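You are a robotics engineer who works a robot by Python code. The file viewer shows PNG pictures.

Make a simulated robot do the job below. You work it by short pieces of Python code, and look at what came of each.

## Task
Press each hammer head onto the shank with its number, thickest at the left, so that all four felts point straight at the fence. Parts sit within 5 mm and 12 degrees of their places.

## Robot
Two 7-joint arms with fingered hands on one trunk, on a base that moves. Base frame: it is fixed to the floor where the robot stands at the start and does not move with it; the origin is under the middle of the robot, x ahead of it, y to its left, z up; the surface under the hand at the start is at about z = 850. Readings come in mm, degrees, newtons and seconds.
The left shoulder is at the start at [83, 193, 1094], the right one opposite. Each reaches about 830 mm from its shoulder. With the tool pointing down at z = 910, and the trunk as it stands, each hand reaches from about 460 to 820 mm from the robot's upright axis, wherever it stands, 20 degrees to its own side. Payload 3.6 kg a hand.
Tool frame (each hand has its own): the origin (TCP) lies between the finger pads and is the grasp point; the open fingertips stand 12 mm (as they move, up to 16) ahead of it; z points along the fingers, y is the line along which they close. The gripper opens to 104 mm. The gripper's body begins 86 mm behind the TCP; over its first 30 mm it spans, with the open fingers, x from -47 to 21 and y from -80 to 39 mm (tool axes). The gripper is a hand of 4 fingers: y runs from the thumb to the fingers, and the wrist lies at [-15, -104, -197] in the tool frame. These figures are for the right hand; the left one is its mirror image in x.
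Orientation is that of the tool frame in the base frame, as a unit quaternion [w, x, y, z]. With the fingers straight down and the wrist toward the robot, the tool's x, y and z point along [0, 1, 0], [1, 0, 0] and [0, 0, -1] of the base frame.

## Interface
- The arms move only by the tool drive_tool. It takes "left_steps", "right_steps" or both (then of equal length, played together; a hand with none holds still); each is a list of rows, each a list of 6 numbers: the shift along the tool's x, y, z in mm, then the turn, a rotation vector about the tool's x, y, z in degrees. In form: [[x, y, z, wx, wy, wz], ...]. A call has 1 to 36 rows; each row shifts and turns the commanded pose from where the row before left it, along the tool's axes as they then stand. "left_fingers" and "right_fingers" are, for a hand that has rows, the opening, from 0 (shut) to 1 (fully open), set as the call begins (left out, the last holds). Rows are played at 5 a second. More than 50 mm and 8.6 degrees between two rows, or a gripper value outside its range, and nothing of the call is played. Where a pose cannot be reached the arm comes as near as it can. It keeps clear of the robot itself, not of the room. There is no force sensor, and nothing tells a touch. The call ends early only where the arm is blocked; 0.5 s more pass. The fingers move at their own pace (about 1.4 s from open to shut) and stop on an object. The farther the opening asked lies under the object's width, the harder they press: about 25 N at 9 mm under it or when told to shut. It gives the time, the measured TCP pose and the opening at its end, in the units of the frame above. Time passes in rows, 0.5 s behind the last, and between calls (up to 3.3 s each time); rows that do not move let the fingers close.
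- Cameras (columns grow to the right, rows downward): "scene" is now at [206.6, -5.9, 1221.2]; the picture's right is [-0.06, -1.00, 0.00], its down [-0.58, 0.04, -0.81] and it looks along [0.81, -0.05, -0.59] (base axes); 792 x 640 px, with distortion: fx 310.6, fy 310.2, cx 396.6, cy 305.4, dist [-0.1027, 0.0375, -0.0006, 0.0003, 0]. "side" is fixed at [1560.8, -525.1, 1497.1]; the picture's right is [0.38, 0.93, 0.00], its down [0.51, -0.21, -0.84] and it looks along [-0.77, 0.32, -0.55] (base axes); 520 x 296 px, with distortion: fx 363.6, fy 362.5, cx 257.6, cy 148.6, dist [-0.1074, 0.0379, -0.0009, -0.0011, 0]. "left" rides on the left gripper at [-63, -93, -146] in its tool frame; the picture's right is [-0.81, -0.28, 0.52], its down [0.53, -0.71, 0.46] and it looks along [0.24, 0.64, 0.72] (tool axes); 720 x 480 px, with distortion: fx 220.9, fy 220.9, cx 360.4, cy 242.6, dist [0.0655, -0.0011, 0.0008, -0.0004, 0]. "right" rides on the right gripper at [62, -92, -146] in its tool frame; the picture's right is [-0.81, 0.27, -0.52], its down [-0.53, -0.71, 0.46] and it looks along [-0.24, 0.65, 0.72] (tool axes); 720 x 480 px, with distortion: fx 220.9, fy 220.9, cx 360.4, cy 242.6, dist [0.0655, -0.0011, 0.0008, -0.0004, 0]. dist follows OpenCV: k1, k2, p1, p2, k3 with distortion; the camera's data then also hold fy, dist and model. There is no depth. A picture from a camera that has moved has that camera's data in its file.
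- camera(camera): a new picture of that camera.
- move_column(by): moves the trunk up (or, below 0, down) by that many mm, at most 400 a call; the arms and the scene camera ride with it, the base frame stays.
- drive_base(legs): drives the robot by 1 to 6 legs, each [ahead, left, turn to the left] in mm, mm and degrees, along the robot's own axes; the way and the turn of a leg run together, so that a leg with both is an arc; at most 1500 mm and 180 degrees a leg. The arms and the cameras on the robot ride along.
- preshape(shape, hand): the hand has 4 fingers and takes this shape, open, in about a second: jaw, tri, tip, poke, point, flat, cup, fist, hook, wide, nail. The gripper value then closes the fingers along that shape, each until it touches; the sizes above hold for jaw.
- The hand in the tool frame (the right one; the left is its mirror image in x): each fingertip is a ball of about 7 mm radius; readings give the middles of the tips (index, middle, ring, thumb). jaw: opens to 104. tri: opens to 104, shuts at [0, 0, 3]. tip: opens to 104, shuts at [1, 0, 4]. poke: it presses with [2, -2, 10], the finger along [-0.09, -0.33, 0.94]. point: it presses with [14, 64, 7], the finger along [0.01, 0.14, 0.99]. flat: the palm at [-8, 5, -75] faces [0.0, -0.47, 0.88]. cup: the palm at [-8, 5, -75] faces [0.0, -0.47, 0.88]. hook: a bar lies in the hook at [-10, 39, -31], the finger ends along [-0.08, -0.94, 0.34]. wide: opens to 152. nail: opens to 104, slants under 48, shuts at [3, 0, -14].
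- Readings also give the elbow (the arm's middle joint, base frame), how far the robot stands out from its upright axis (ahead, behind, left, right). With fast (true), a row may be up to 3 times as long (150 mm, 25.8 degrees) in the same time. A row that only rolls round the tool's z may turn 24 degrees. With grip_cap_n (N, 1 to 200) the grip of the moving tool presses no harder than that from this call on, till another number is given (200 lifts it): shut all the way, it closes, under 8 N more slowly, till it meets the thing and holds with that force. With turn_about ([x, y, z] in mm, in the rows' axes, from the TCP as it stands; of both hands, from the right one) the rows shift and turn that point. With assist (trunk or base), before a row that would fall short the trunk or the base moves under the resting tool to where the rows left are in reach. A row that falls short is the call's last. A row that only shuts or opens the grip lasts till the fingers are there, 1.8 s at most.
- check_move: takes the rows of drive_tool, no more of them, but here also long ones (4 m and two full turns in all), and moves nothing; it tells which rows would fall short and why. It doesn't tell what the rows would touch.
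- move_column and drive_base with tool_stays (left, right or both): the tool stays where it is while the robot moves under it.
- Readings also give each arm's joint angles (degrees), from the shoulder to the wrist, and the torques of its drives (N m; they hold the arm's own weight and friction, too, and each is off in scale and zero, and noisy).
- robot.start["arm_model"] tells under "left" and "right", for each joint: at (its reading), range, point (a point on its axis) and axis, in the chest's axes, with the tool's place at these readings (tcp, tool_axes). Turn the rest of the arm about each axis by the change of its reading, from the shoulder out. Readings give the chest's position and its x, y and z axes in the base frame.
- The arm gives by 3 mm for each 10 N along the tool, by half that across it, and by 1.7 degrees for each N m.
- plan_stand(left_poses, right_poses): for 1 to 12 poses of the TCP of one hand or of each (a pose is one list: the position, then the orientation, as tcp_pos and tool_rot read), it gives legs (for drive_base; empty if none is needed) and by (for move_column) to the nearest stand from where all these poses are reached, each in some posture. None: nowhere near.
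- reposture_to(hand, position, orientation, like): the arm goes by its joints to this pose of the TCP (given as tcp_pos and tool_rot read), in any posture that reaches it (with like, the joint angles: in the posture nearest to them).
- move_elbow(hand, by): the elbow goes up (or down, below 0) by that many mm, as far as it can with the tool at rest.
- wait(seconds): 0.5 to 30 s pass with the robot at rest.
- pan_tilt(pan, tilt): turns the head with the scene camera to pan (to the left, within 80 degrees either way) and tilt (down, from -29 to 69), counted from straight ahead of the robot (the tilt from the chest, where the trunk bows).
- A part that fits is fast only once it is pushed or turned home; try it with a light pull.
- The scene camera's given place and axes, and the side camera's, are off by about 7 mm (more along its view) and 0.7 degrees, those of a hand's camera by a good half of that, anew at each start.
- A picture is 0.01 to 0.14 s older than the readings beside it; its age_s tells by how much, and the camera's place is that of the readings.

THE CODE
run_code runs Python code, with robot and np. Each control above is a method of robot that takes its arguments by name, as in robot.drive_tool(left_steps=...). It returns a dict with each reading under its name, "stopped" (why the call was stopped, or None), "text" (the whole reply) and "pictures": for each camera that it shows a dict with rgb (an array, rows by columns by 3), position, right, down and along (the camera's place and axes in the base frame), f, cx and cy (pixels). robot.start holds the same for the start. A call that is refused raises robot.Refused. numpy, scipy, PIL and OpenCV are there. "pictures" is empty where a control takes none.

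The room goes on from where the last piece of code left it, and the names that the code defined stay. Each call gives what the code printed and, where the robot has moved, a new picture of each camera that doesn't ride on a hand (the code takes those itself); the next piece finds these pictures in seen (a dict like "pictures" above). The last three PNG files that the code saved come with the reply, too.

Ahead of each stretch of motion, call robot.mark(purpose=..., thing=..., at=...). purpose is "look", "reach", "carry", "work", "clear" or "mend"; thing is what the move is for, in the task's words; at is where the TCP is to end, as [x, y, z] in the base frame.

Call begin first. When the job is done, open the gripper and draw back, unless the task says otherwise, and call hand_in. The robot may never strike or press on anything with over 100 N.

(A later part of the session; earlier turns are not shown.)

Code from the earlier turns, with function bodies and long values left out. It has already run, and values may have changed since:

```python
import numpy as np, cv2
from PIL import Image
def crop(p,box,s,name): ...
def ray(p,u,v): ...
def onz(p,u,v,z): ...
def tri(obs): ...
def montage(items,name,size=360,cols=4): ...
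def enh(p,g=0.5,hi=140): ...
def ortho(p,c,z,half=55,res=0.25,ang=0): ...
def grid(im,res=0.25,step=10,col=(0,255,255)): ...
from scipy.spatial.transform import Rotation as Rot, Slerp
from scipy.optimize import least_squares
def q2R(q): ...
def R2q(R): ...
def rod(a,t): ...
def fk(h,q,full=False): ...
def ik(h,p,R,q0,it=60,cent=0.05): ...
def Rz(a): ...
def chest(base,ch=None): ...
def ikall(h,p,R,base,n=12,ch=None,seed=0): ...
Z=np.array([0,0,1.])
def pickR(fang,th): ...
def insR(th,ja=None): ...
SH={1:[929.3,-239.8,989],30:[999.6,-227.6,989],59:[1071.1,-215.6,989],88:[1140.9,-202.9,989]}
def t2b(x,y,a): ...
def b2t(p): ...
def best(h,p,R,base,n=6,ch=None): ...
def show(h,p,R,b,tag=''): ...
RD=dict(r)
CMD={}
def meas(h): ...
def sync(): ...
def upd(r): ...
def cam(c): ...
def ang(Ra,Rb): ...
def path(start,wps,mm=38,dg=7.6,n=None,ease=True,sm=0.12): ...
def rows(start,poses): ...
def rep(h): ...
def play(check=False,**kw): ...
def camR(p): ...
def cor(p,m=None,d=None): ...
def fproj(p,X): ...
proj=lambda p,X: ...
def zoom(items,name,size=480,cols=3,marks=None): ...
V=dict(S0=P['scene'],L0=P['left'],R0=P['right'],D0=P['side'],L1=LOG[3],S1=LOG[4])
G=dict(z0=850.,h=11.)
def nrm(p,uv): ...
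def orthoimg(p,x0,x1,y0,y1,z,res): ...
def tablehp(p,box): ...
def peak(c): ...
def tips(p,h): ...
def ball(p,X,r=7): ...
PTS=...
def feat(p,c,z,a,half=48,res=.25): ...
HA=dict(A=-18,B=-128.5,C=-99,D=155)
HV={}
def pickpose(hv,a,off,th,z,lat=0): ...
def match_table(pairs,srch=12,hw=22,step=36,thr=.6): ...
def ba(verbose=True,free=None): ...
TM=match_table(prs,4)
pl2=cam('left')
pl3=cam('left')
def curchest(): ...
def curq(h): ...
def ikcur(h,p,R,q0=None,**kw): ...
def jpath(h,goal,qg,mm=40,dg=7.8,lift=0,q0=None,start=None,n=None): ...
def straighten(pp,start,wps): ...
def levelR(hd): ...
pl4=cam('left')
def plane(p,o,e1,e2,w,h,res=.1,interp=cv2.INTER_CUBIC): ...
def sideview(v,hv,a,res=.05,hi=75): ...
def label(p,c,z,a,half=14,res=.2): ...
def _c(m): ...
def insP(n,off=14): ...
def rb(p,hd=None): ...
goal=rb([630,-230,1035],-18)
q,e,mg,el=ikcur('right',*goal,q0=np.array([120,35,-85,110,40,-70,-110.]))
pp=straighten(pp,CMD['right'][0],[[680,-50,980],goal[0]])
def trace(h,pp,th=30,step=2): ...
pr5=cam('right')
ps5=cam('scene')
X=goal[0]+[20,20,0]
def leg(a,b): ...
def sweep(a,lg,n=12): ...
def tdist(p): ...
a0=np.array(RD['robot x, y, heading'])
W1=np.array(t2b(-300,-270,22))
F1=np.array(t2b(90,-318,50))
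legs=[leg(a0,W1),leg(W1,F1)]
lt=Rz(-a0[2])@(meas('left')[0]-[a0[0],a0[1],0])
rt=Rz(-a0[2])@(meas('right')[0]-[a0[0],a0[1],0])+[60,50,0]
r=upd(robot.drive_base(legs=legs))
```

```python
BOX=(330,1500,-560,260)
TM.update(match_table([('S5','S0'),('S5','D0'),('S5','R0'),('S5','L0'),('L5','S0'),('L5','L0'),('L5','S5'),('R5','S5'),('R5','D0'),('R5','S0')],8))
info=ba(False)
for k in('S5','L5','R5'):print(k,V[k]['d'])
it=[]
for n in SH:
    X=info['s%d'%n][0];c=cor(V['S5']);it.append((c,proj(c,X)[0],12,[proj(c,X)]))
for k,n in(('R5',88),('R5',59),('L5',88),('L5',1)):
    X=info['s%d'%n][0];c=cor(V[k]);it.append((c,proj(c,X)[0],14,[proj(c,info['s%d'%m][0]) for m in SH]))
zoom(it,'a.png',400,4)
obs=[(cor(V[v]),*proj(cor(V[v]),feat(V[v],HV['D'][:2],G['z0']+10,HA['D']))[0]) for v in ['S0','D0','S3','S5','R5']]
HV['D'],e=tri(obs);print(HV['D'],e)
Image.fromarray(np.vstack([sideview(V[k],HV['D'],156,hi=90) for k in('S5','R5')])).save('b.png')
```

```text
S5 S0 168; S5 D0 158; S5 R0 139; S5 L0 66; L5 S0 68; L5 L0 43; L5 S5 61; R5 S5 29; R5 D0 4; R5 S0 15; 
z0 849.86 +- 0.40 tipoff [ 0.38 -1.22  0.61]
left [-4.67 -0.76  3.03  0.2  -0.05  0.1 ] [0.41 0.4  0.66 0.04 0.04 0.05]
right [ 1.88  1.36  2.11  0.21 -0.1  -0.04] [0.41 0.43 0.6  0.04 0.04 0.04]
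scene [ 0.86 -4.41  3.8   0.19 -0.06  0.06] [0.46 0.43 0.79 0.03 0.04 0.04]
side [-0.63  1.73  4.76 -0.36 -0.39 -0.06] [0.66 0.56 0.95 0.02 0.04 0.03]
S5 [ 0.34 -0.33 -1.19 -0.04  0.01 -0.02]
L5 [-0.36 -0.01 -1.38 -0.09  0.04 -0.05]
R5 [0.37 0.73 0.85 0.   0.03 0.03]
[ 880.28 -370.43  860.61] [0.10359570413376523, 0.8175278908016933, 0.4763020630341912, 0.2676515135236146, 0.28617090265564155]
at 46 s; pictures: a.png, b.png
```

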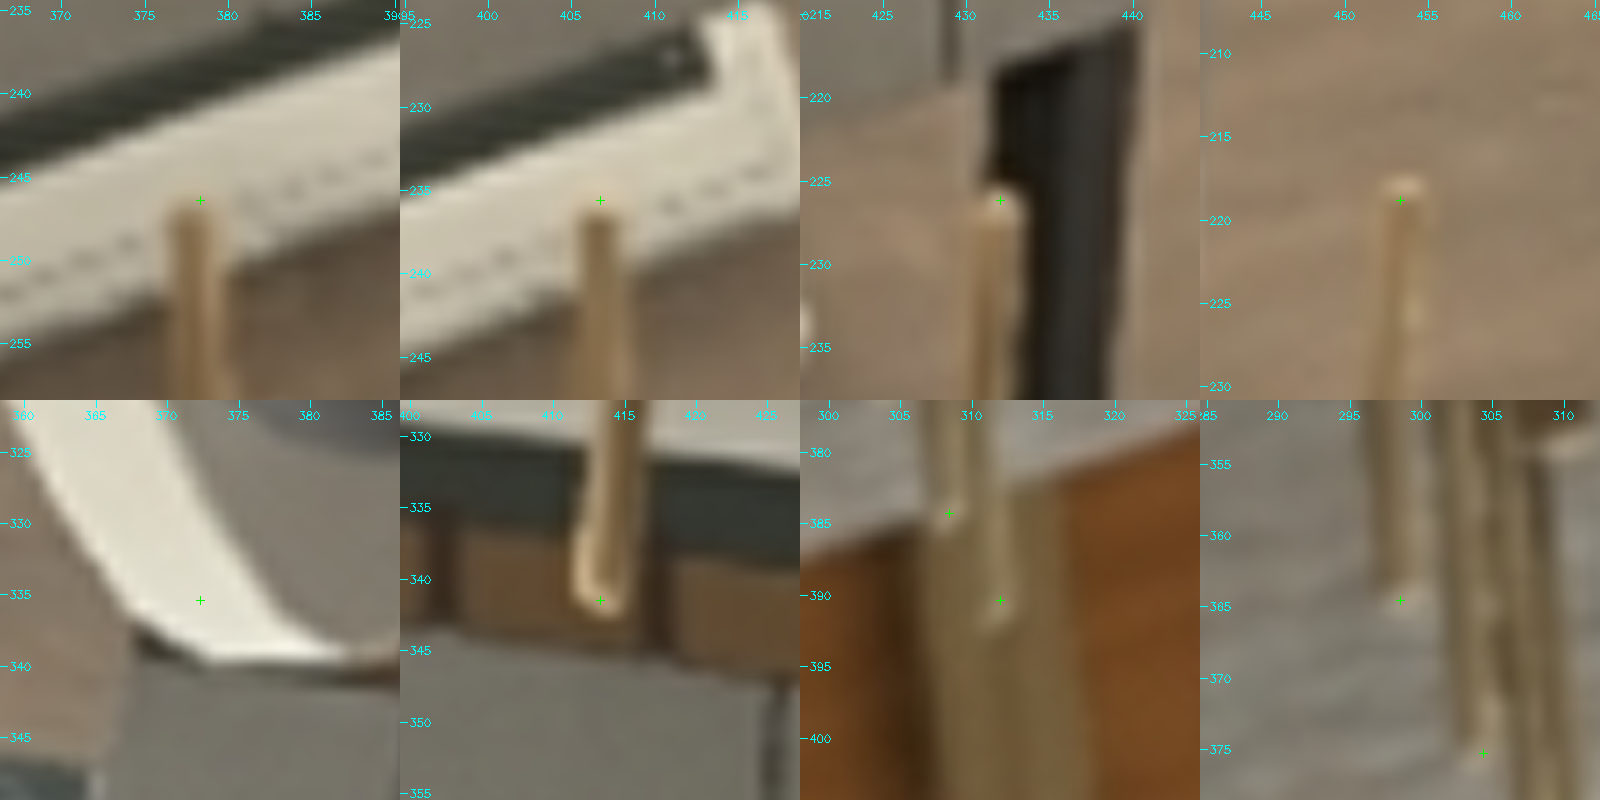

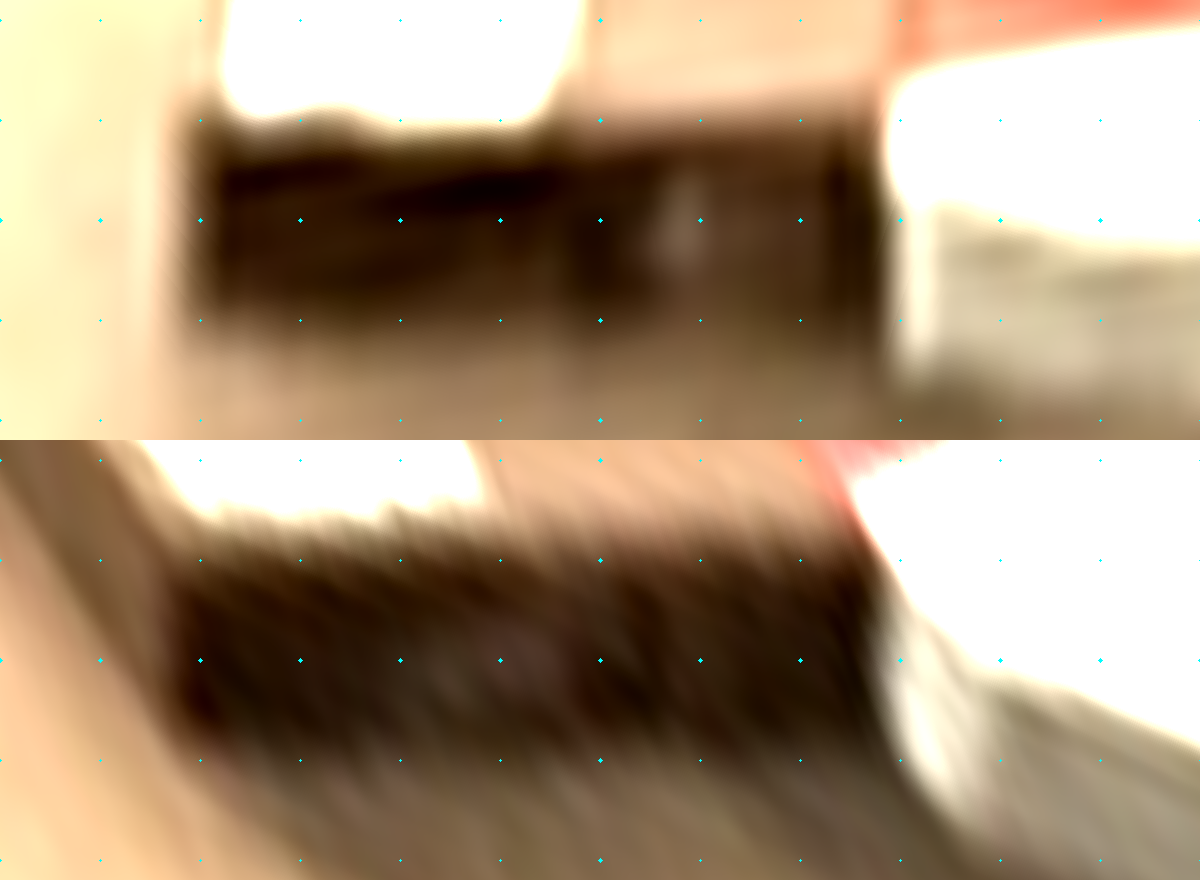

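```python
for n,uv in {1:(378.0,246.3),30:(406.7,235.5),59:(432.2,226.1),88:(453.6,218.1)}.items(): PTS['s%d'%n]['S5']=uv
PTS['s59']['R5']=(413.3,341.7);PTS['s1']['L5']=(298.7,364.6);PTS['s30']['L5']=(303.8,375.4)
info=ba(False)
for n in SH: SH[n]=info['s%d'%n][0];print(n,info['s%d'%n])
JA=np.degrees(np.arctan2(*(SH[88]-SH[1])[[1,0]]));print(JA,[np.linalg.norm(SH[a]-SH[b]) for a,b in((1,30),(30,59),(59,88))])
zt=G['z0']+10
ims=[];HT={}
for k,v,a,off in [('C','L2',-98.8,24.5),('B','R2',-130.2,25),('A','L0',-17,22),('A','L5',-17,22),('D','R5',156.5,22.5),('D','S5',156.5,22.5)]:
    c=cor(V[v]);hv=feat(V[v],HV[k][:2],zt,a);f=Rz(a)[:,0];b=np.cross(Z,f);o=hv-off*f;HT[k,v]=(o,a)
    ims.append(grid(np.clip(plane(c,o+20*f,f,b,96,44,.12),0,255).astype(np.uint8),.12,5))
Image.fromarray(np.vstack([np.hstack(ims[i:i+2]) for i in(0,2,4)])).save('a.png')
```

```text
z0 849.86 +- 0.40 tipoff [ 0.38 -1.21  0.61]
left [-4.68 -0.76  3.04  0.2  -0.05  0.1 ] [0.41 0.4  0.66 0.04 0.04 0.05]
right [ 1.89  1.35  2.12  0.21 -0.1  -0.04] [0.41 0.43 0.6  0.04 0.04 0.04]
scene [ 0.86 -4.42  3.8   0.19 -0.06  0.06] [0.46 0.42 0.79 0.03 0.04 0.04]
side [-0.66  1.72  4.75 -0.36 -0.39 -0.06] [0.66 0.56 0.95 0.02 0.04 0.03]
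1 (array([ 941.03, -247.88,  992.32]), 0.24)
30 (array([1009.68, -234.87,  991.99]), 0.39)
59 (array([1078.9 , -222.24,  992.17]), 0.49)
88 (array([1146.78, -209.18,  991.1 ]), 0.73)
10.651360970998184 [np.float64(69.87415088913222), np.float64(70.36155422661439), np.float64(69.13344842734205)]
at 46 s; pictures: a.png
```

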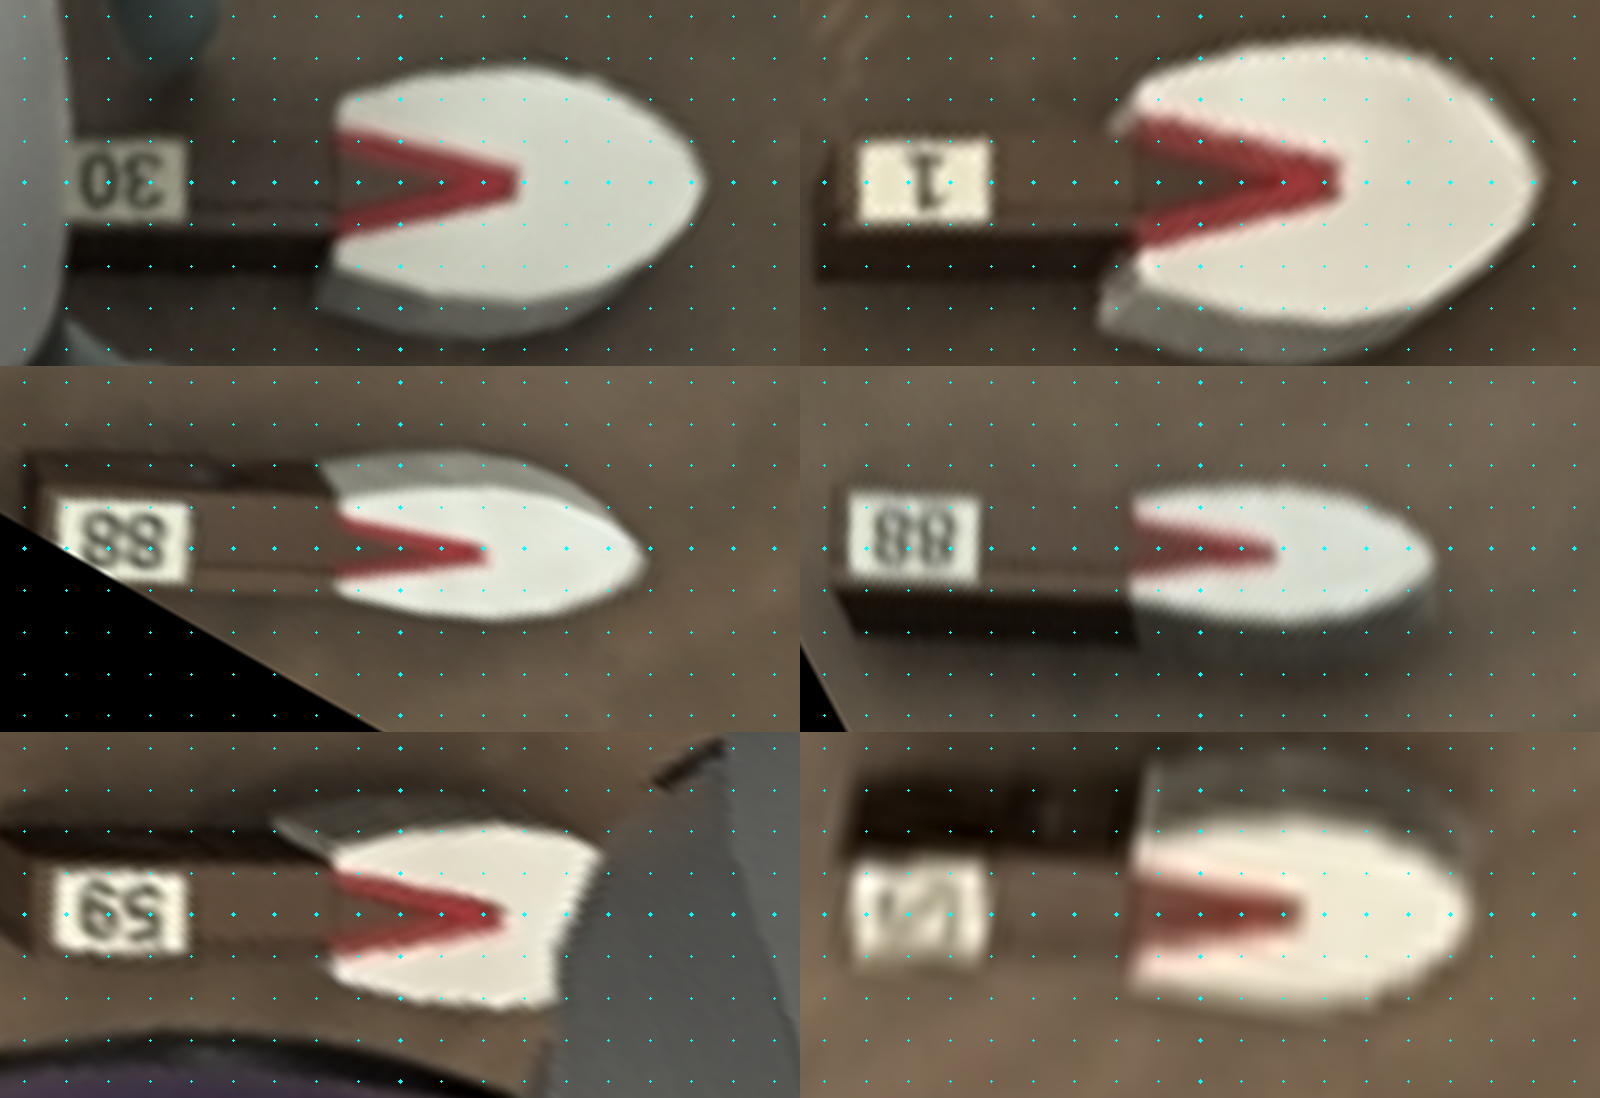

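```python
from scipy.ndimage import map_coordinates
DIM={1:(48,17),30:(44,14),59:(40,11),88:(36,8)}
PROF=np.array([(0,.71),(.22,.915),(.5,1.0),(.71,.86),(.87,.58),(.965,.27),(1,0)])
def model(n):
    L,w=DIM[n];up=np.column_stack([12+PROF[:,0]*L,PROF[:,1]*w]);felt=np.vstack([up,(up*[1,-1])[-2::-1]])
    vee=np.array([(12,.48*w),(12+L/2,.145*w),(12+L/2,-.145*w),(12,-.48*w)])
    return felt,vee
def edges(n,camh):
    felt,vee=model(n);s=5 if camh[2]>0 else -5;E=[]
    def add(a,b,za,zb,tag): E.append((np.r_[a,za],np.r_[b,zb],tag))
    def side(poly,tag):
        for a,b in zip(poly[:-1],poly[1:]):
            add(a,b,s,s,tag);t=b-a;nr=np.array([-t[1],t[0]]);nr/=np.linalg.norm(nr);v=camh-np.r_[(a+b)/2,0]
            if nr@v[:2]/np.linalg.norm(v)>.12: add(a,b,-s,-s,tag+'far')
    side(felt,'felt')
    for a,b in zip(vee[:-1],vee[1:]): add(a,b,s,s,'vee')
    side(np.array([(12,-6),(-24,-6),(-24,6),(12,6.)]),'wood')
    for sg in(1,-1):
        add(np.array([12,sg*6.8]),felt[0]*[1,sg],s,s,'felt')
        if camh[0]<-24: add(np.array([-24,sg*6.]),np.array([-24,sg*6.]),5,-5,'wood')
    lab=np.array([(-22,5),(-6,5),(-6,-5),(-22,-5),(-22,5.)])
    for a,b in zip(lab[:-1],lab[1:]): add(a,b,s,s,'label')
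    return E
def draw(p,n,t,R):
    E=edges(n,R.T@(p['position']-t));o=[fproj(p,np.array([a,b])@R.T+t) for a,b,_ in E]
    return o+[fproj(p,np.array([[0,6,0],[0,-6,0]])@R.T+t)]
def samples(p,n,t,R,keep,rng=2.0):
    img=cv2.GaussianBlur(p['rgb'].astype(np.float32),(0,0),.5);out=[]
    for a,b,tag in edges(n,R.T@(p['position']-t)):
        ua,ub=fproj(p,np.array([a,b])@R.T+t);ln=np.linalg.norm(ub-ua)
        if ln<2:continue
        nr=np.array([-(ub-ua)[1],(ub-ua)[0]])/ln;k=max(1,int(ln/1.5))
        for s in (np.arange(k)+.5)/k:
            X=a+(b-a)*s;u=fproj(p,X@R.T+t)[0]
            if not keep(X,u,tag):continue
            ds=np.arange(-rng-.5,rng+.51,.125);pts=u+ds[:,None]*nr
            pr=np.stack([map_coordinates(img[...,c],[pts[:,1],pts[:,0]],order=3,prefilter=False) for c in range(3)],1)
            g=np.linalg.norm(pr[8:]-pr[:-8],axis=1);dd=ds[4:-4];j=np.argmax(g*np.exp(-dd**2/(2*(rng*.9)**2)))
            while 0<j<len(g)-1 and max(g[j-1],g[j+1])>g[j]: j+=1 if g[j+1]>g[j-1] else -1
            if j in(0,len(g)-1) or g[j]<9:continue
            out.append((X,u+dd[j]*nr,nr,min(1,g[j]/35)))
    return out
def fithead(n,views,t,R,prior=None,iters=(3,2.5,2,1.5,1.3,1.2),pts=(),shift=0.0):
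    t=np.array(t,float);sh=np.zeros((len(views),2))
    for rng in iters:
        Ss=[]
        for i,(p,k) in enumerate(views):
            q=dict(p);q['cx']=p['cx']+sh[i,0];q['cy']=p['cy']+sh[i,1];Ss.append(samples(q,n,t,R,k,rng))
        Ss=[[np.array(c) for c in zip(*s)] for s in Ss]
        def res(x):
            t2=t+x[:3];R2=Rot.from_rotvec(np.radians(x[3:6])).as_matrix()@R;r=[];s2=x[6:].reshape(-1,2)
            for i,((p,_),(X,u,nr,w)) in enumerate(zip(views,Ss)):
                e=((fproj(p,X@R2.T+t2)+s2[i]-u)*nr).sum(1)*w/.3;r.append(np.sign(e)*np.sqrt(2*np.log1p(e*e/2))*.6)
                r.append(s2[i]/(max(shift,1e-3)*p['f']/np.linalg.norm(t-p['position']) if i else 1e-3))
            for p,X,uv,sg in pts: r.append((fproj(p,np.array(X)@R2.T+t2)[0]-uv)/sg)
            if prior is not None: r.append(prior(t2,R2))
            return np.concatenate(r)
        s=least_squares(res,np.r_[np.zeros(6),sh.ravel()]);t=t+s.x[:3];R=Rot.from_rotvec(np.radians(s.x[3:6])).as_matrix()@R;sh=s.x[6:].reshape(-1,2)
    sd=np.sqrt(np.diag(np.linalg.inv(s.jac.T@s.jac+1e-9*np.eye(len(s.x)))))[:6]
    print(' fit n',[len(x[0]) for x in Ss],'rms %.2f'%np.sqrt(np.mean(s.fun**2)),'sd',sd,'shift',sh.ravel())
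    return t,R
def headR(a): f=Rz(a)[:,0];return np.column_stack([f,np.cross(Z,f),Z])
CT={h:None for h in('left','right')}
def toolcam(p):
    h=p['name'];q=dict(p)
    R0=Rot.from_rotvec(np.radians([-33.35,-48.33,-142.42] if h=='left' else [-33.35,48.33,142.42])).as_matrix()
    q['position']=np.array([-62.5 if h=='left' else 62.5,-92.8,-146.]);q['right'],q['down'],q['along']=R0.T;q['d']=np.zeros(6)
    return cor(q)
kall=lambda X,u,tag:True
kL=lambda X,u,tag:X[0]>-3
o,a=HT['C','L2'];tC,RC=fithead(30,[(cor(V['L2']),lambda X,u,tag:X[0]>-18)],o-[0,0,5],headR(a),prior=lambda t,R:np.array([(t[2]-G['z0']-5)/.2]))
print(tC,Rot.from_matrix(RC).as_euler('xyz',degrees=True))
th=np.radians(30);Rin=np.column_stack([[-np.cos(th),0,np.sin(th)],[0,1,0],[-np.sin(th),0,-np.cos(th)]])
it=[(cor(V['L2']),(400,280),55,draw(cor(V['L2']),30,tC,RC))]
t=np.array([-11,-3,9.]);R=Rin
rd=pl2['rd'];Rt=q2R(rd['left_tool_rot']);nT=Rt.T@Z
t,R=fithead(30,[(toolcam(pl2),kL)],t,R,prior=lambda t,R:np.array([((Rt@(t+R@[-10,0,0])+rd['left_tcp_pos'])[2]-G['z0']-5)/.5]),iters=(4,4,3,2,1.5,1.2))
print(t,np.degrees(Rot.from_matrix(Rin.T@R).as_rotvec()),'pinch in head',R.T@(np.array([-2,-3,4])-t));it.append((toolcam(pl2),(400,280),55,draw(toolcam(pl2),30,t,R)))
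pin_h=R.T@(np.array([-2,-3,4])-t);pin_t=np.array([-2,-3,4.])
for p in(pl3,pl4,V['L5']):
    t2,R2=fithead(30,[(toolcam(p),kL)],t,R,prior=lambda t,R:(t+R@pin_h-pin_t)/1.0,iters=(5,4,3,2,1.5,1.2))
    print(t2,np.degrees(Rot.from_matrix(Rin.T@R2).as_rotvec()),t2+R2@pin_h-pin_t);it.append((toolcam(p),(400,280),55,draw(toolcam(p),30,t2,R2)))
zoom(it,'a.png',520)
```

```text
 fit n [211] rms 0.36 sd [0.13 0.13 0.2  0.38 0.49 0.26] shift [-0.  0.]
[679.65 127.57 854.86] [  0.1   -0.55 -99.57]
 fit n [166] rms 0.25 sd [0.16 0.26 0.43 0.47 0.5  0.4 ] shift [-0. -0.]
[-9.8  -2.22 13.55] [ 0.1  -0.68  0.14] pinch in head [-11.48  -0.75   4.51]
 fit n [84] rms 0.58 sd [0.46 0.41 0.81 0.87 1.23 0.57] shift [ 0. -0.]
[-10.85  -3.76  13.05] [-22.71  -0.3   -2.84] [-1.04  0.83 -0.4 ]
 fit n [168] rms 0.35 sd [0.21 0.35 0.63 0.43 0.58 0.39] shift [ 0. -0.]
[-10.27  -1.92  13.69] [-6.01 -0.88  2.68] [-0.5   0.27  0.11]
 fit n [161] rms 0.34 sd [0.24 0.36 0.66 0.48 0.85 0.49] shift [-0. -0.]
[-9.66 -2.58 13.24] [-4.51 -0.06  1.83] [-0.01 -0.34 -0.44]
at 46 s; pictures: a.png
```

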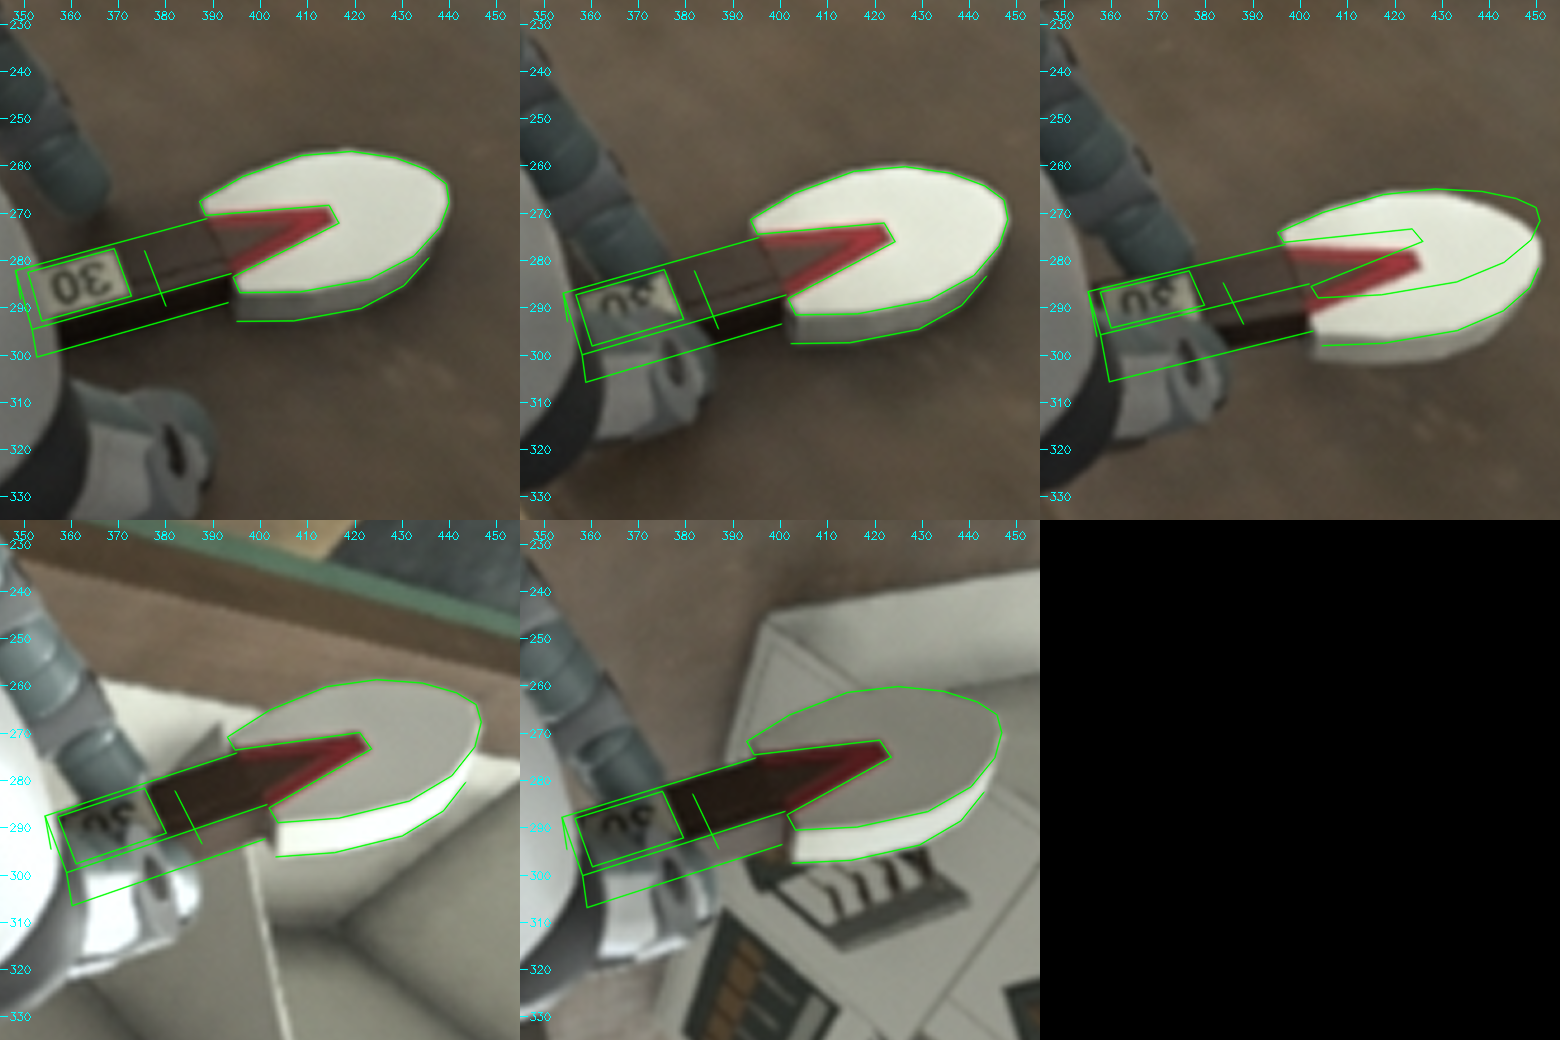

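```python
IN={'left':(t2,R2)}
Xp=Rz(JA)[:,0];Yp=Rz(JA)[:,1]
RH=np.column_stack([Yp,-Z,np.cross(Yp,-Z)])
ZT=992.0
def toolfor(h,n,gap,dx=0,dy=0,Rh=None):
    Rh=RH if Rh is None else Rh
    t,R=IN[h];Rt=Rh@R.T;mouth=np.array([SH[n][0],SH[n][1],ZT+gap])+dx*Xp+dy*Yp
    return mouth-Rt@(t+R@[0,6,0]),Rt
def handpts(h):
    s=1 if h=='left' else -1;o=[]
    for a,b,r in [((-1,8,4),(-6,22,-20),8),((-6,22,-20),(-10,33,-65),10),((9,30,-65),(9,30,-22),11),((27,30,-65),(27,30,-26),11),((9,30,-22),(9,-2,-45),9),((27,30,-26),(26,-4,-55),9),((-10,28,-70),(-8,-30,-125),15),((32,28,-70),(30,-30,-125),15),((10,28,-70),(10,-30,-125),15),((-1,-13,3),(0,-50,-50),9)]:
        for u in np.linspace(0,1,8): o.append(np.r_[(np.array(a)*(1-u)+np.array(b)*u)*[s,1,1],r])
    return np.array(o)
def clear(h,pose,mounted=()):
    hp=handpts(h);W=hp[:,:3]@pose[1].T+pose[0];out=[]
    for n in SH:
        d=np.sqrt(((W[:,:2]-SH[n][:2])**2).sum(1)+np.clip(W[:,2]-ZT,0,None)**2)-3-hp[:,3];m=d.min()
        if n in mounted:
            l=(W-[SH[n][0],SH[n][1],ZT-3])@np.column_stack([Xp,Yp,Z])
            for lo,hi in(([-5,-24,-6],[5,12,6]),([-5,12,-DIM[n][1]],[5,12+DIM[n][0],DIM[n][1]])):
                m=min(m,(np.linalg.norm(np.maximum(np.maximum(lo-l,l-hi),0),axis=1)-hp[:,3]).min())
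        out.append(round(m))
    return out
hv=toolfor('left',30,14,0,-3)
pp=path(CMD['left'],[(hv[0]-110*Xp-50*Yp+[0,0,32],hv[1]),(hv[0]-15*Xp-22*Yp+[0,0,14],hv[1]),hv],mm=30)
for p in pp: print(p[0].round(0),clear('left',p))
print(clear('left',toolfor('left',30,-9)));play(check=True,left=pp)
```

```text
[ 683. -217. 1030.] [243, 312, 382, 451]
[ 709. -229. 1031.] [219, 288, 358, 426]
[ 734. -241. 1033.] [195, 264, 334, 402]
[ 760. -253. 1034.] [172, 240, 309, 378]
[ 785. -265. 1035.] [148, 216, 286, 354]
[ 811. -277. 1037.] [125, 193, 263, 332]
[ 836. -289. 1038.] [105, 172, 241, 310]
[ 861. -301. 1039.] [89, 153, 221, 289]
[ 887. -310. 1039.] [77, 135, 201, 268]
[ 912. -312. 1038.] [65, 116, 179, 245]
[ 937. -307. 1035.] [55, 94, 155, 220]
[ 961. -295. 1030.] [45, 69, 128, 193]
[ 982. -280. 1023.] [34, 43, 101, 167]
[1002. -264. 1015.] [30, 19, 75, 142]
[1006. -254. 1009.] [24, 7, 66, 134]
[21, 2, 64, 132]
every row is in reach
left fingertips at the last pose, as now bent (base frame): [[1009.0, -250.0, 1002.0], [969.0, -298.0, 1014.0], [974.0, -316.0, 1015.0], [1009.0, -250.0, 1023.0]]
at 46 s; pictures: scene, side
```

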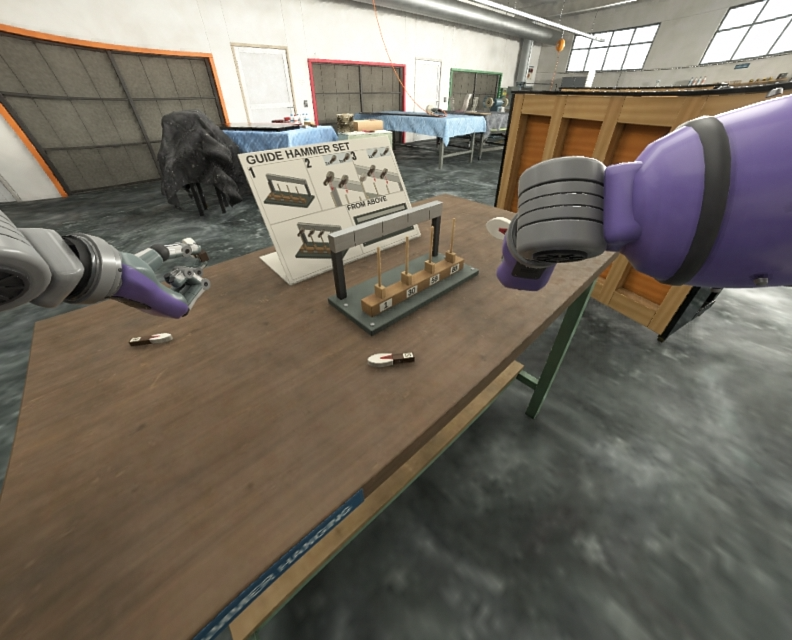

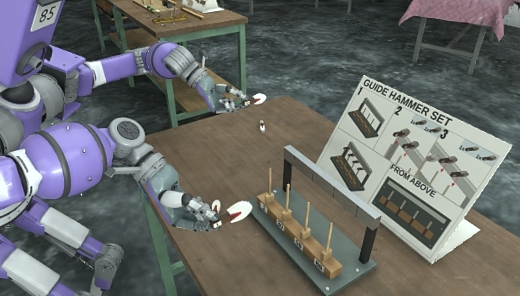

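```python
V['D5']=cam('side');D5=V.pop('D5')
robot.mark(purpose='carry',thing='hammer head 30',at=toolfor('left',30,-9)[0].tolist())
r=play(left=pp)
def shankline(p,n,z0=930,z1=None):
    z1=z1 or ZT;d=np.array(SH[n])-p['position'];u=np.cross(d,Z);u/=np.linalg.norm(u)
    return [fproj(p,np.array([[*(SH[n][:2]+s*3*u[:2]),z] for z in np.linspace(z0,z1,8)])) for s in(1,-1)]+[fproj(p,[SH[n][0],SH[n][1],z1])]
def headworld(h):
    p,R=meas(h);return p+R@IN[h][0],R@IN[h][1]
def look(h,n,rad=(60,40,30)):
    global LP
    LP=dict(hand=cam(h),scene=cam('scene'),side=cam('side'));t,R=headworld(h);it=[]
    for k,rr in zip(LP,rad):
        c=cor(LP[k]);ctr=proj(c,[SH[n][0],SH[n][1],ZT]+10*Yp)[0];it.append((c,ctr,rr))
    for c,ctr,rr in list(it): it.append((c,ctr,rr,draw(c,n,t,R)+shankline(c,n)))
    zoom(it,'a.png',600)
look('left',30)
```

```text
t 49.4 rows 15 stopped None chest [626.2, -808.2, 1102.5]
left tcp [1008.4 -251.9 1009. ] err [ 2.14  1.83 -0.47] ang 0.22 gap 4.6 q [114.0, 9.0, -71.0, 75.0, 41.0, -69.0, -138.0] elbow [595.7, -416.4, 1056.4] tips [-2.5, 7.0, 3.9] [-2.1, -13.7, 2.8] tq [15.66, -2.38, 4.09, 0.76, -0.38, 0.91, -0.24]
at 49 s; pictures: scene, side, a.png
```

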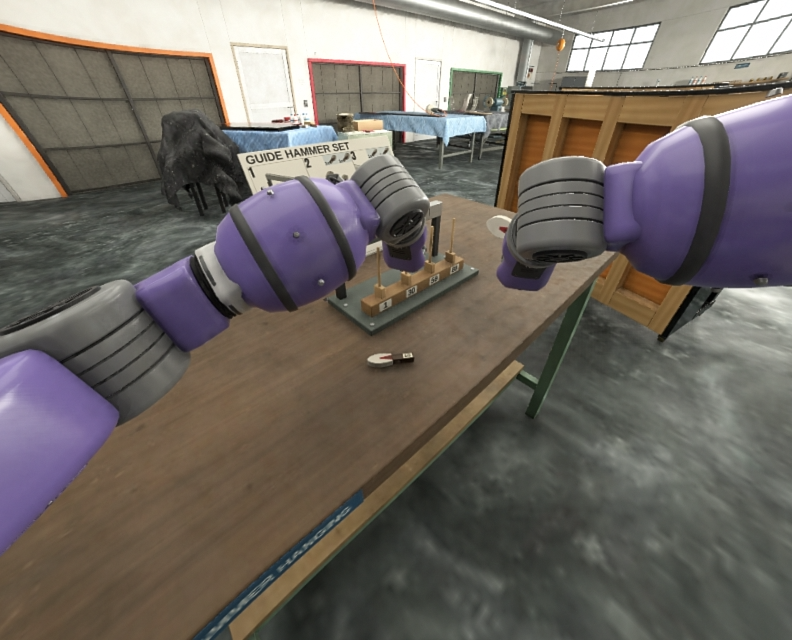

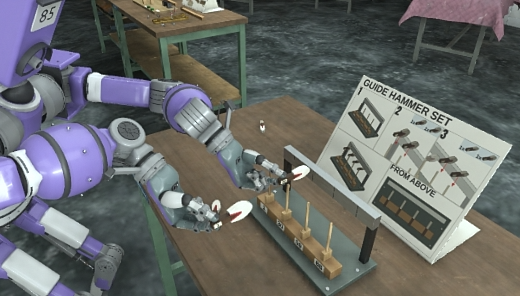

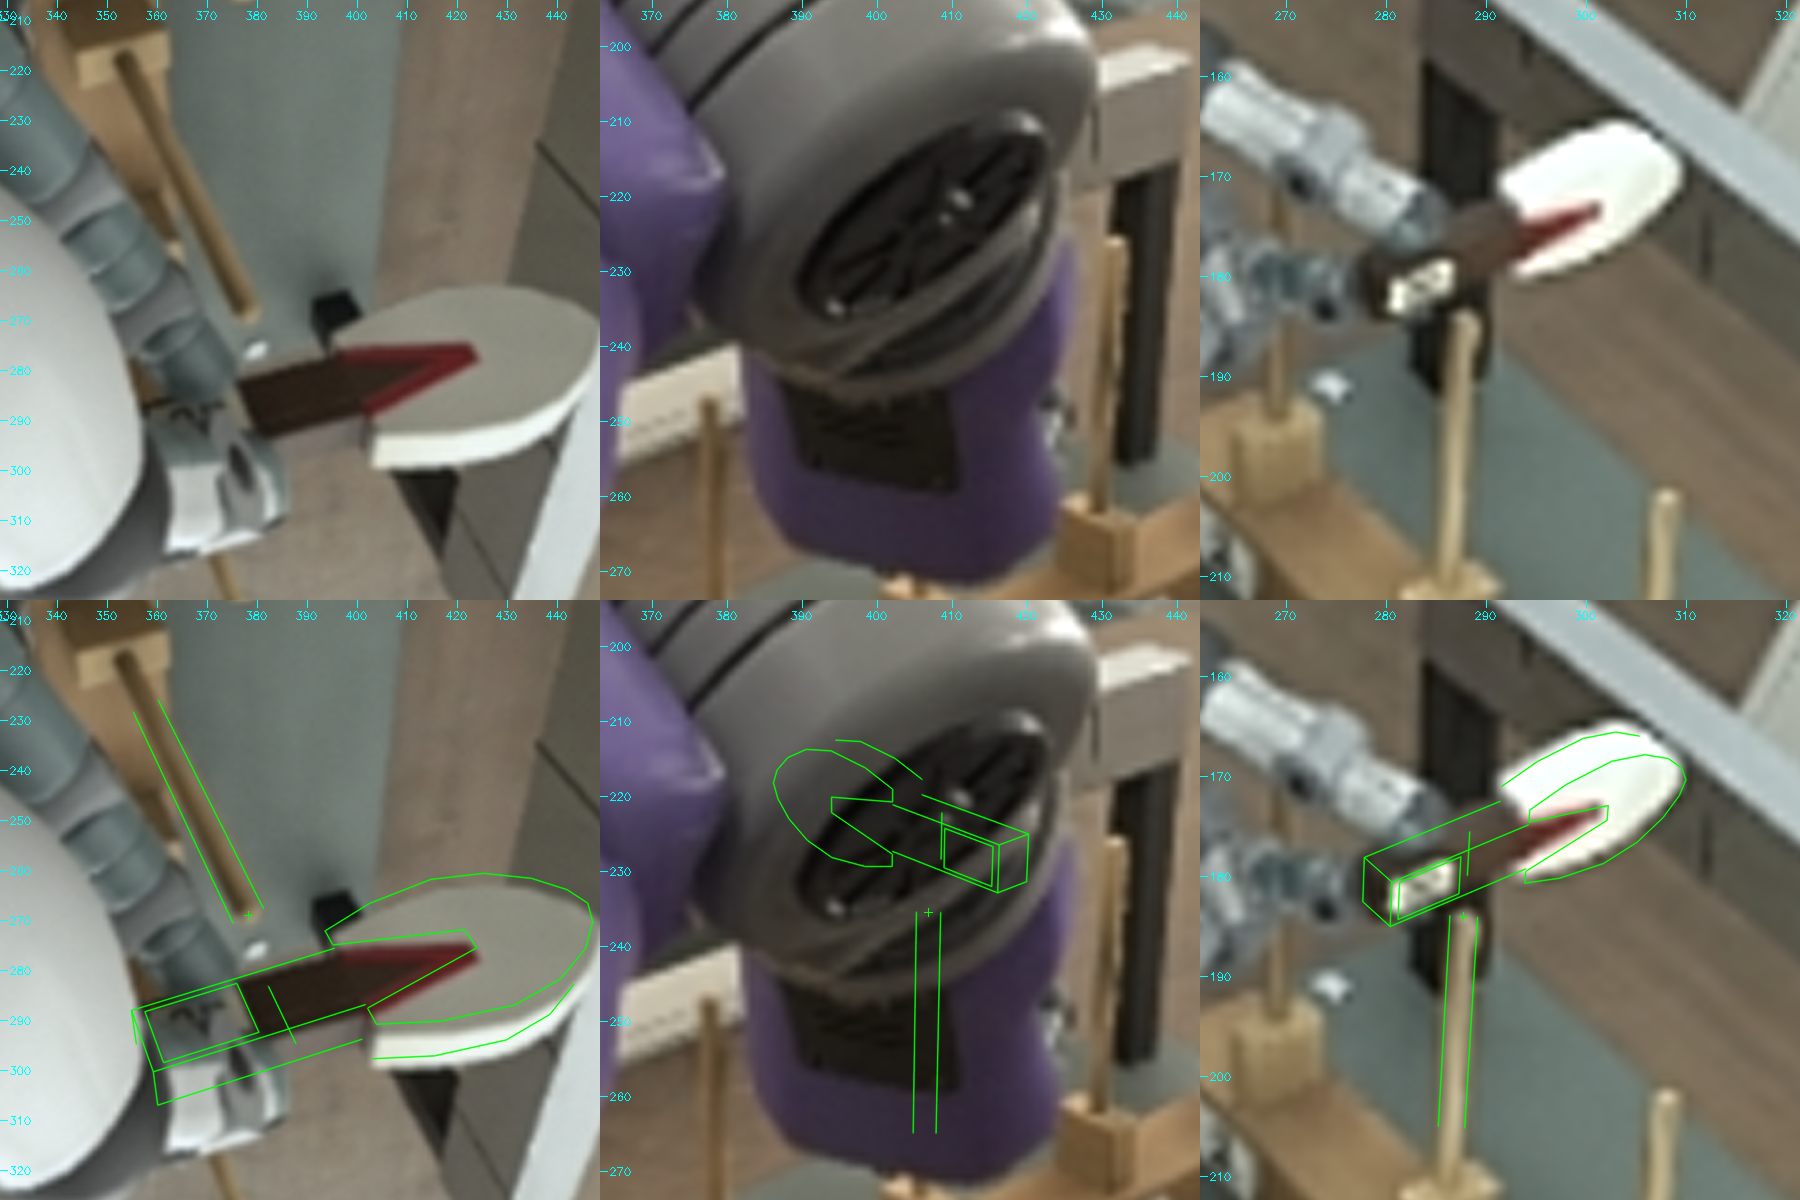

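```python
def centroid(p,uv,r,kind):
    im=cv2.resize(p['rgb'][int(uv[1])-12:int(uv[1])+13,int(uv[0])-12:int(uv[0])+13].astype(np.float32),None,fx=8,fy=8,interpolation=cv2.INTER_CUBIC)
    g=(np.arange(200)+.5)/8-.5;U,W=np.meshgrid(g+int(uv[0])-12,g+int(uv[1])-12)
    near=np.hypot(U-uv[0],W-uv[1])<r
    if kind=='label':
        s=im.mean(2);m=((s>(s[near].max()+np.percentile(s[near],15))/2)&near).astype(np.uint8)
        hull=cv2.convexHull(np.vstack(_c(m)));M=cv2.moments(hull);return np.array([g[0]+int(uv[0])-12+M['m10']/M['m00']/8,g[0]+int(uv[1])-12+M['m01']/M['m00']/8])
    w=np.clip(im[...,0]-(im[...,1]+im[...,2])/2-30,0,None)*near;return np.array([(w*U).sum(),(w*W).sum()])/w.sum()
def shankfit(p,n,z0=935,z1=985):
    c=cor(p);img=p['rgb'].astype(np.float32);ch=(img[...,0]-img[...,2])/(img.sum(2)+30);offs=[]
    for z in np.linspace(z0,z1,14):
        a,b=fproj(c,np.array([[*SH[n][:2],z],[*SH[n][:2],z+1]]));t=(b-a)/np.linalg.norm(b-a);nr=np.array([-t[1],t[0]])
        sc=c['f']/((np.r_[SH[n][:2],z]-c['position'])@c['along']);ds=np.linspace(-6,6,97)*sc;pts=a+ds[:,None]*nr
        pr=map_coordinates(ch,[pts[:,1],pts[:,0]],order=1);bg=np.linspace(pr[:8].mean(),pr[-8:].mean(),97);w=pr-bg
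        if w.max()<.04 or abs(bg[0]-bg[-1])>.03:continue
        w=np.clip(w/w.max()-.3,0,.3);offs.append(((w*ds).sum()/w.sum())*nr)
    return np.median(offs,0) if offs else None,len(offs)
def offset(n,t,R):
    m=t+R@[0,6,0]-[SH[n][0],SH[n][1],ZT];e=np.degrees(Rot.from_matrix(R@RH.T).as_rotvec())
    print('mouth dX %.2f dY %.2f gap %.2f | rot about X %.1f Y %.1f Z %.1f'%(m@Xp,m@Yp,m[2],e@Xp,e@Yp,e[2]))
    return np.array([m@Xp,m@Yp,m[2]])
print(shankfit(LP['hand'],30),shankfit(LP['side'],30),shankfit(LP['side'],59))
def register(key,p,refs):
    V[key]=p;TM.update(match_table([(key,k) for k in refs],5))
register('L6',LP['hand'],['S5','L0','S0','L5'])
PTS['s30']['L6']=(378.2,268.6)
info=ba(False);print(V['L6']['d'],info['s30'])
for n in SH: SH[n]=info['s%d'%n][0]
print(shankfit(LP['hand'],30))
t,R=headworld('left');ch=cor(LP['hand']);cs=cor(LP['side'])
t1,R1=fithead(30,[(ch,kL)],t,R,iters=(4,3,2,1.5,1.2));offset(30,t1,R1)
lc=centroid(cs,proj(cs,t1+R1@[-14,0,-5])[0],6,'label');print(lc,proj(cs,t1+R1@[-14,0,-5]))
t1,R1=fithead(30,[(ch,kL)],t1,R1,iters=(2,1.5,1.2),pts=[(cs,[-14,0,-5],lc,.15)]);offset(30,t1,R1)
zoom([(ch,(395,280),55,draw(ch,30,t1,R1)+shankline(ch,30)),(cs,(292,180),22,draw(cs,30,t1,R1)+shankline(cs,30))],'a.png',800)
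```

```text
(array([ 0.42, -0.21]), 3) (array([-0.02, -0.  ]), 9) (array([-0.04, -0.  ]), 13)
L6 S5 9; L6 L0 5; L6 S0 5; L6 L5 7; 
z0 849.92 +- 0.39 tipoff [ 0.35 -1.24  0.53]
left [-4.82 -0.76  2.88  0.2  -0.05  0.1 ] [0.37 0.35 0.62 0.04 0.04 0.04]
right [ 1.88  1.35  2.    0.21 -0.1  -0.04] [0.41 0.42 0.59 0.04 0.04 0.04]
scene [ 0.8  -4.46  3.66  0.19 -0.07  0.06] [0.45 0.41 0.78 0.03 0.04 0.04]
side [-0.61  1.64  4.54 -0.36 -0.39 -0.06] [0.62 0.55 0.92 0.02 0.03 0.03]
[-0.32 -0.21 -0.31  0.01 -0.03  0.  ] (array([1009.62, -234.87,  991.94]), 0.58)
(array([ 0.01, -0.01]), 4)
 fit n [166] rms 0.35 sd [1.01 0.57 0.72 0.65 0.57 0.91] shift [ 0. -0.]
mouth dX 0.66 dY -2.63 gap 14.91 | rot about X 2.1 Y 2.2 Z -1.2
[283.43 181.  ] [[283.25 180.7 ]]
 fit n [165] rms 0.34 sd [0.21 0.23 0.16 0.35 0.49 0.47] shift [ 0. -0.]
mouth dX 1.10 dY -2.51 gap 14.60 | rot about X 2.4 Y 2.3 Z -0.7
at 49 s; pictures: a.png
```

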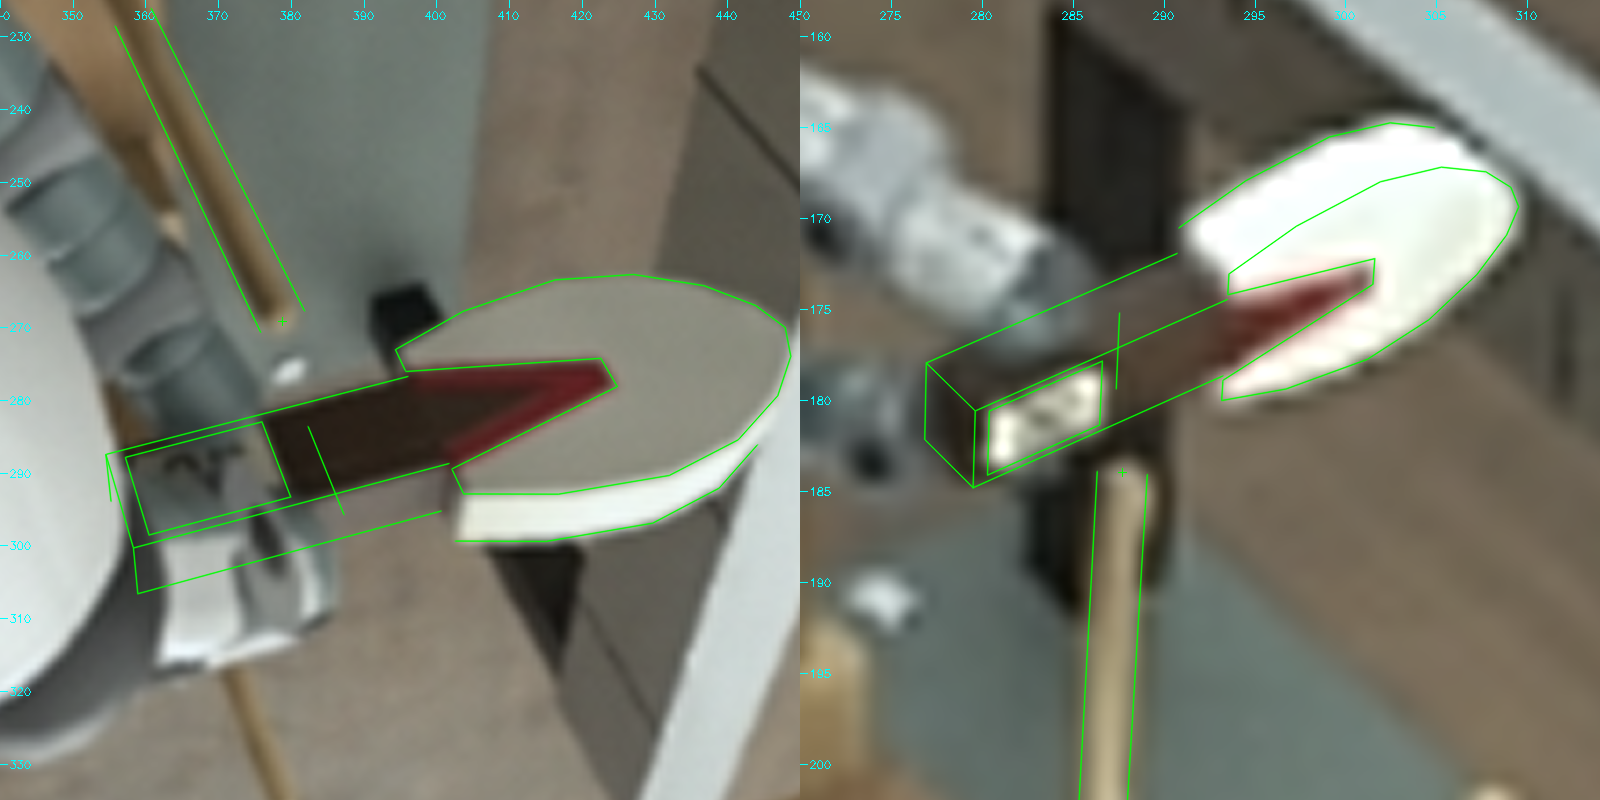

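```python
def setin(h,t,R):
    p,Rt=CMD[h];IN[h]=(Rt.T@(t-p),Rt.T@R)
def headworld(h):
    p,R=CMD[h];return p+R@IN[h][0],R@IN[h][1]
setin('left',t1,R1)
r=play(left=path(CMD['left'],[toolfor('left',30,8),toolfor('left',30,2)],n=3))
def regshank(p,n):
    for _ in range(2):
        o,k=shankfit(p,n)
        if o is None or k<2: print('no shank');break
        c=cor(p);d=p.get('d',np.zeros(6)).copy();dep=(np.r_[SH[n][:2],970]-c['position'])@c['along'];d[:2]-=o*dep/c['f'];p['d']=d
    return cor(p)
def measureL(n,keep=kL,prev=None,name='a.png'):
    global LP
    LP=dict(hand=cam('left'),side=cam('side'));p=LP['hand'];cs=cor(LP['side'])
    V['tmp']=p;m=match_table([('tmp',k) for k in('S5','L0','S0','L5')],5);V.pop('tmp')
    ch=regshank(p,n);print('d',p.get('d'))
    t,R=headworld('left')
    t1,R1=fithead(n,[(ch,keep)],t,R,iters=(4,3,2,1.5,1.2));offset(n,t1,R1)
    lc=centroid(cs,proj(cs,t1+R1@[-14,0,-5])[0],6,'label');print(lc,proj(cs,t1+R1@[-14,0,-5]))
    t1,R1=fithead(n,[(ch,keep)],t1,R1,iters=(2,1.5,1.2),pts=[(cs,[-14,0,-5],lc,.15)]);offset(n,t1,R1)
    c1=proj(ch,t1+R1@[15,0,0])[0];c2=proj(cs,t1+R1@[10,5,0])[0]
    zoom([(ch,c1,55),(cs,c2,22),(ch,c1,55,draw(ch,n,t1,R1)+shankline(ch,n)),(cs,c2,22,draw(cs,n,t1,R1)+shankline(cs,n))],name,700,2)
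    return t1,R1
t1,R1=measureL(30)
```

```text
t 50.5 rows 3 stopped None chest [626.2, -808.1, 1102.5]
left tcp [1006.7 -252.4  997.3] err [ 1.92 -0.98  0.09] ang 0.11 gap 6.0 q [112.0, 10.0, -70.0, 76.0, 40.0, -67.0, -136.0] elbow [592.3, -417.6, 1044.3] tips [-0.2, 7.5, 4.7] [-3.3, -14.8, 3.1] tq [16.04, -2.2, 3.82, 0.79, -0.31, 0.93, -0.22]
tmp S5 10; tmp L0 7; tmp S0 6; tmp L5 9; 
d [-1.29  0.51  0.    0.    0.    0.  ]
 fit n [63] rms 0.61 sd [1.51 0.82 0.99 0.67 1.53 1.24] shift [0. 0.]
mouth dX -6.17 dY 1.05 gap 0.48 | rot about X -4.2 Y 20.4 Z -12.4
[284.27 183.94] [[282.17 183.43]]
 fit n [94] rms 0.56 sd [0.24 0.44 0.27 0.57 1.26 1.4 ] shift [0. 0.]
mouth dX -0.58 dY 0.98 gap 0.66 | rot about X -7.0 Y -0.7 Z -1.7
at 50 s; pictures: scene, side, a.png
```

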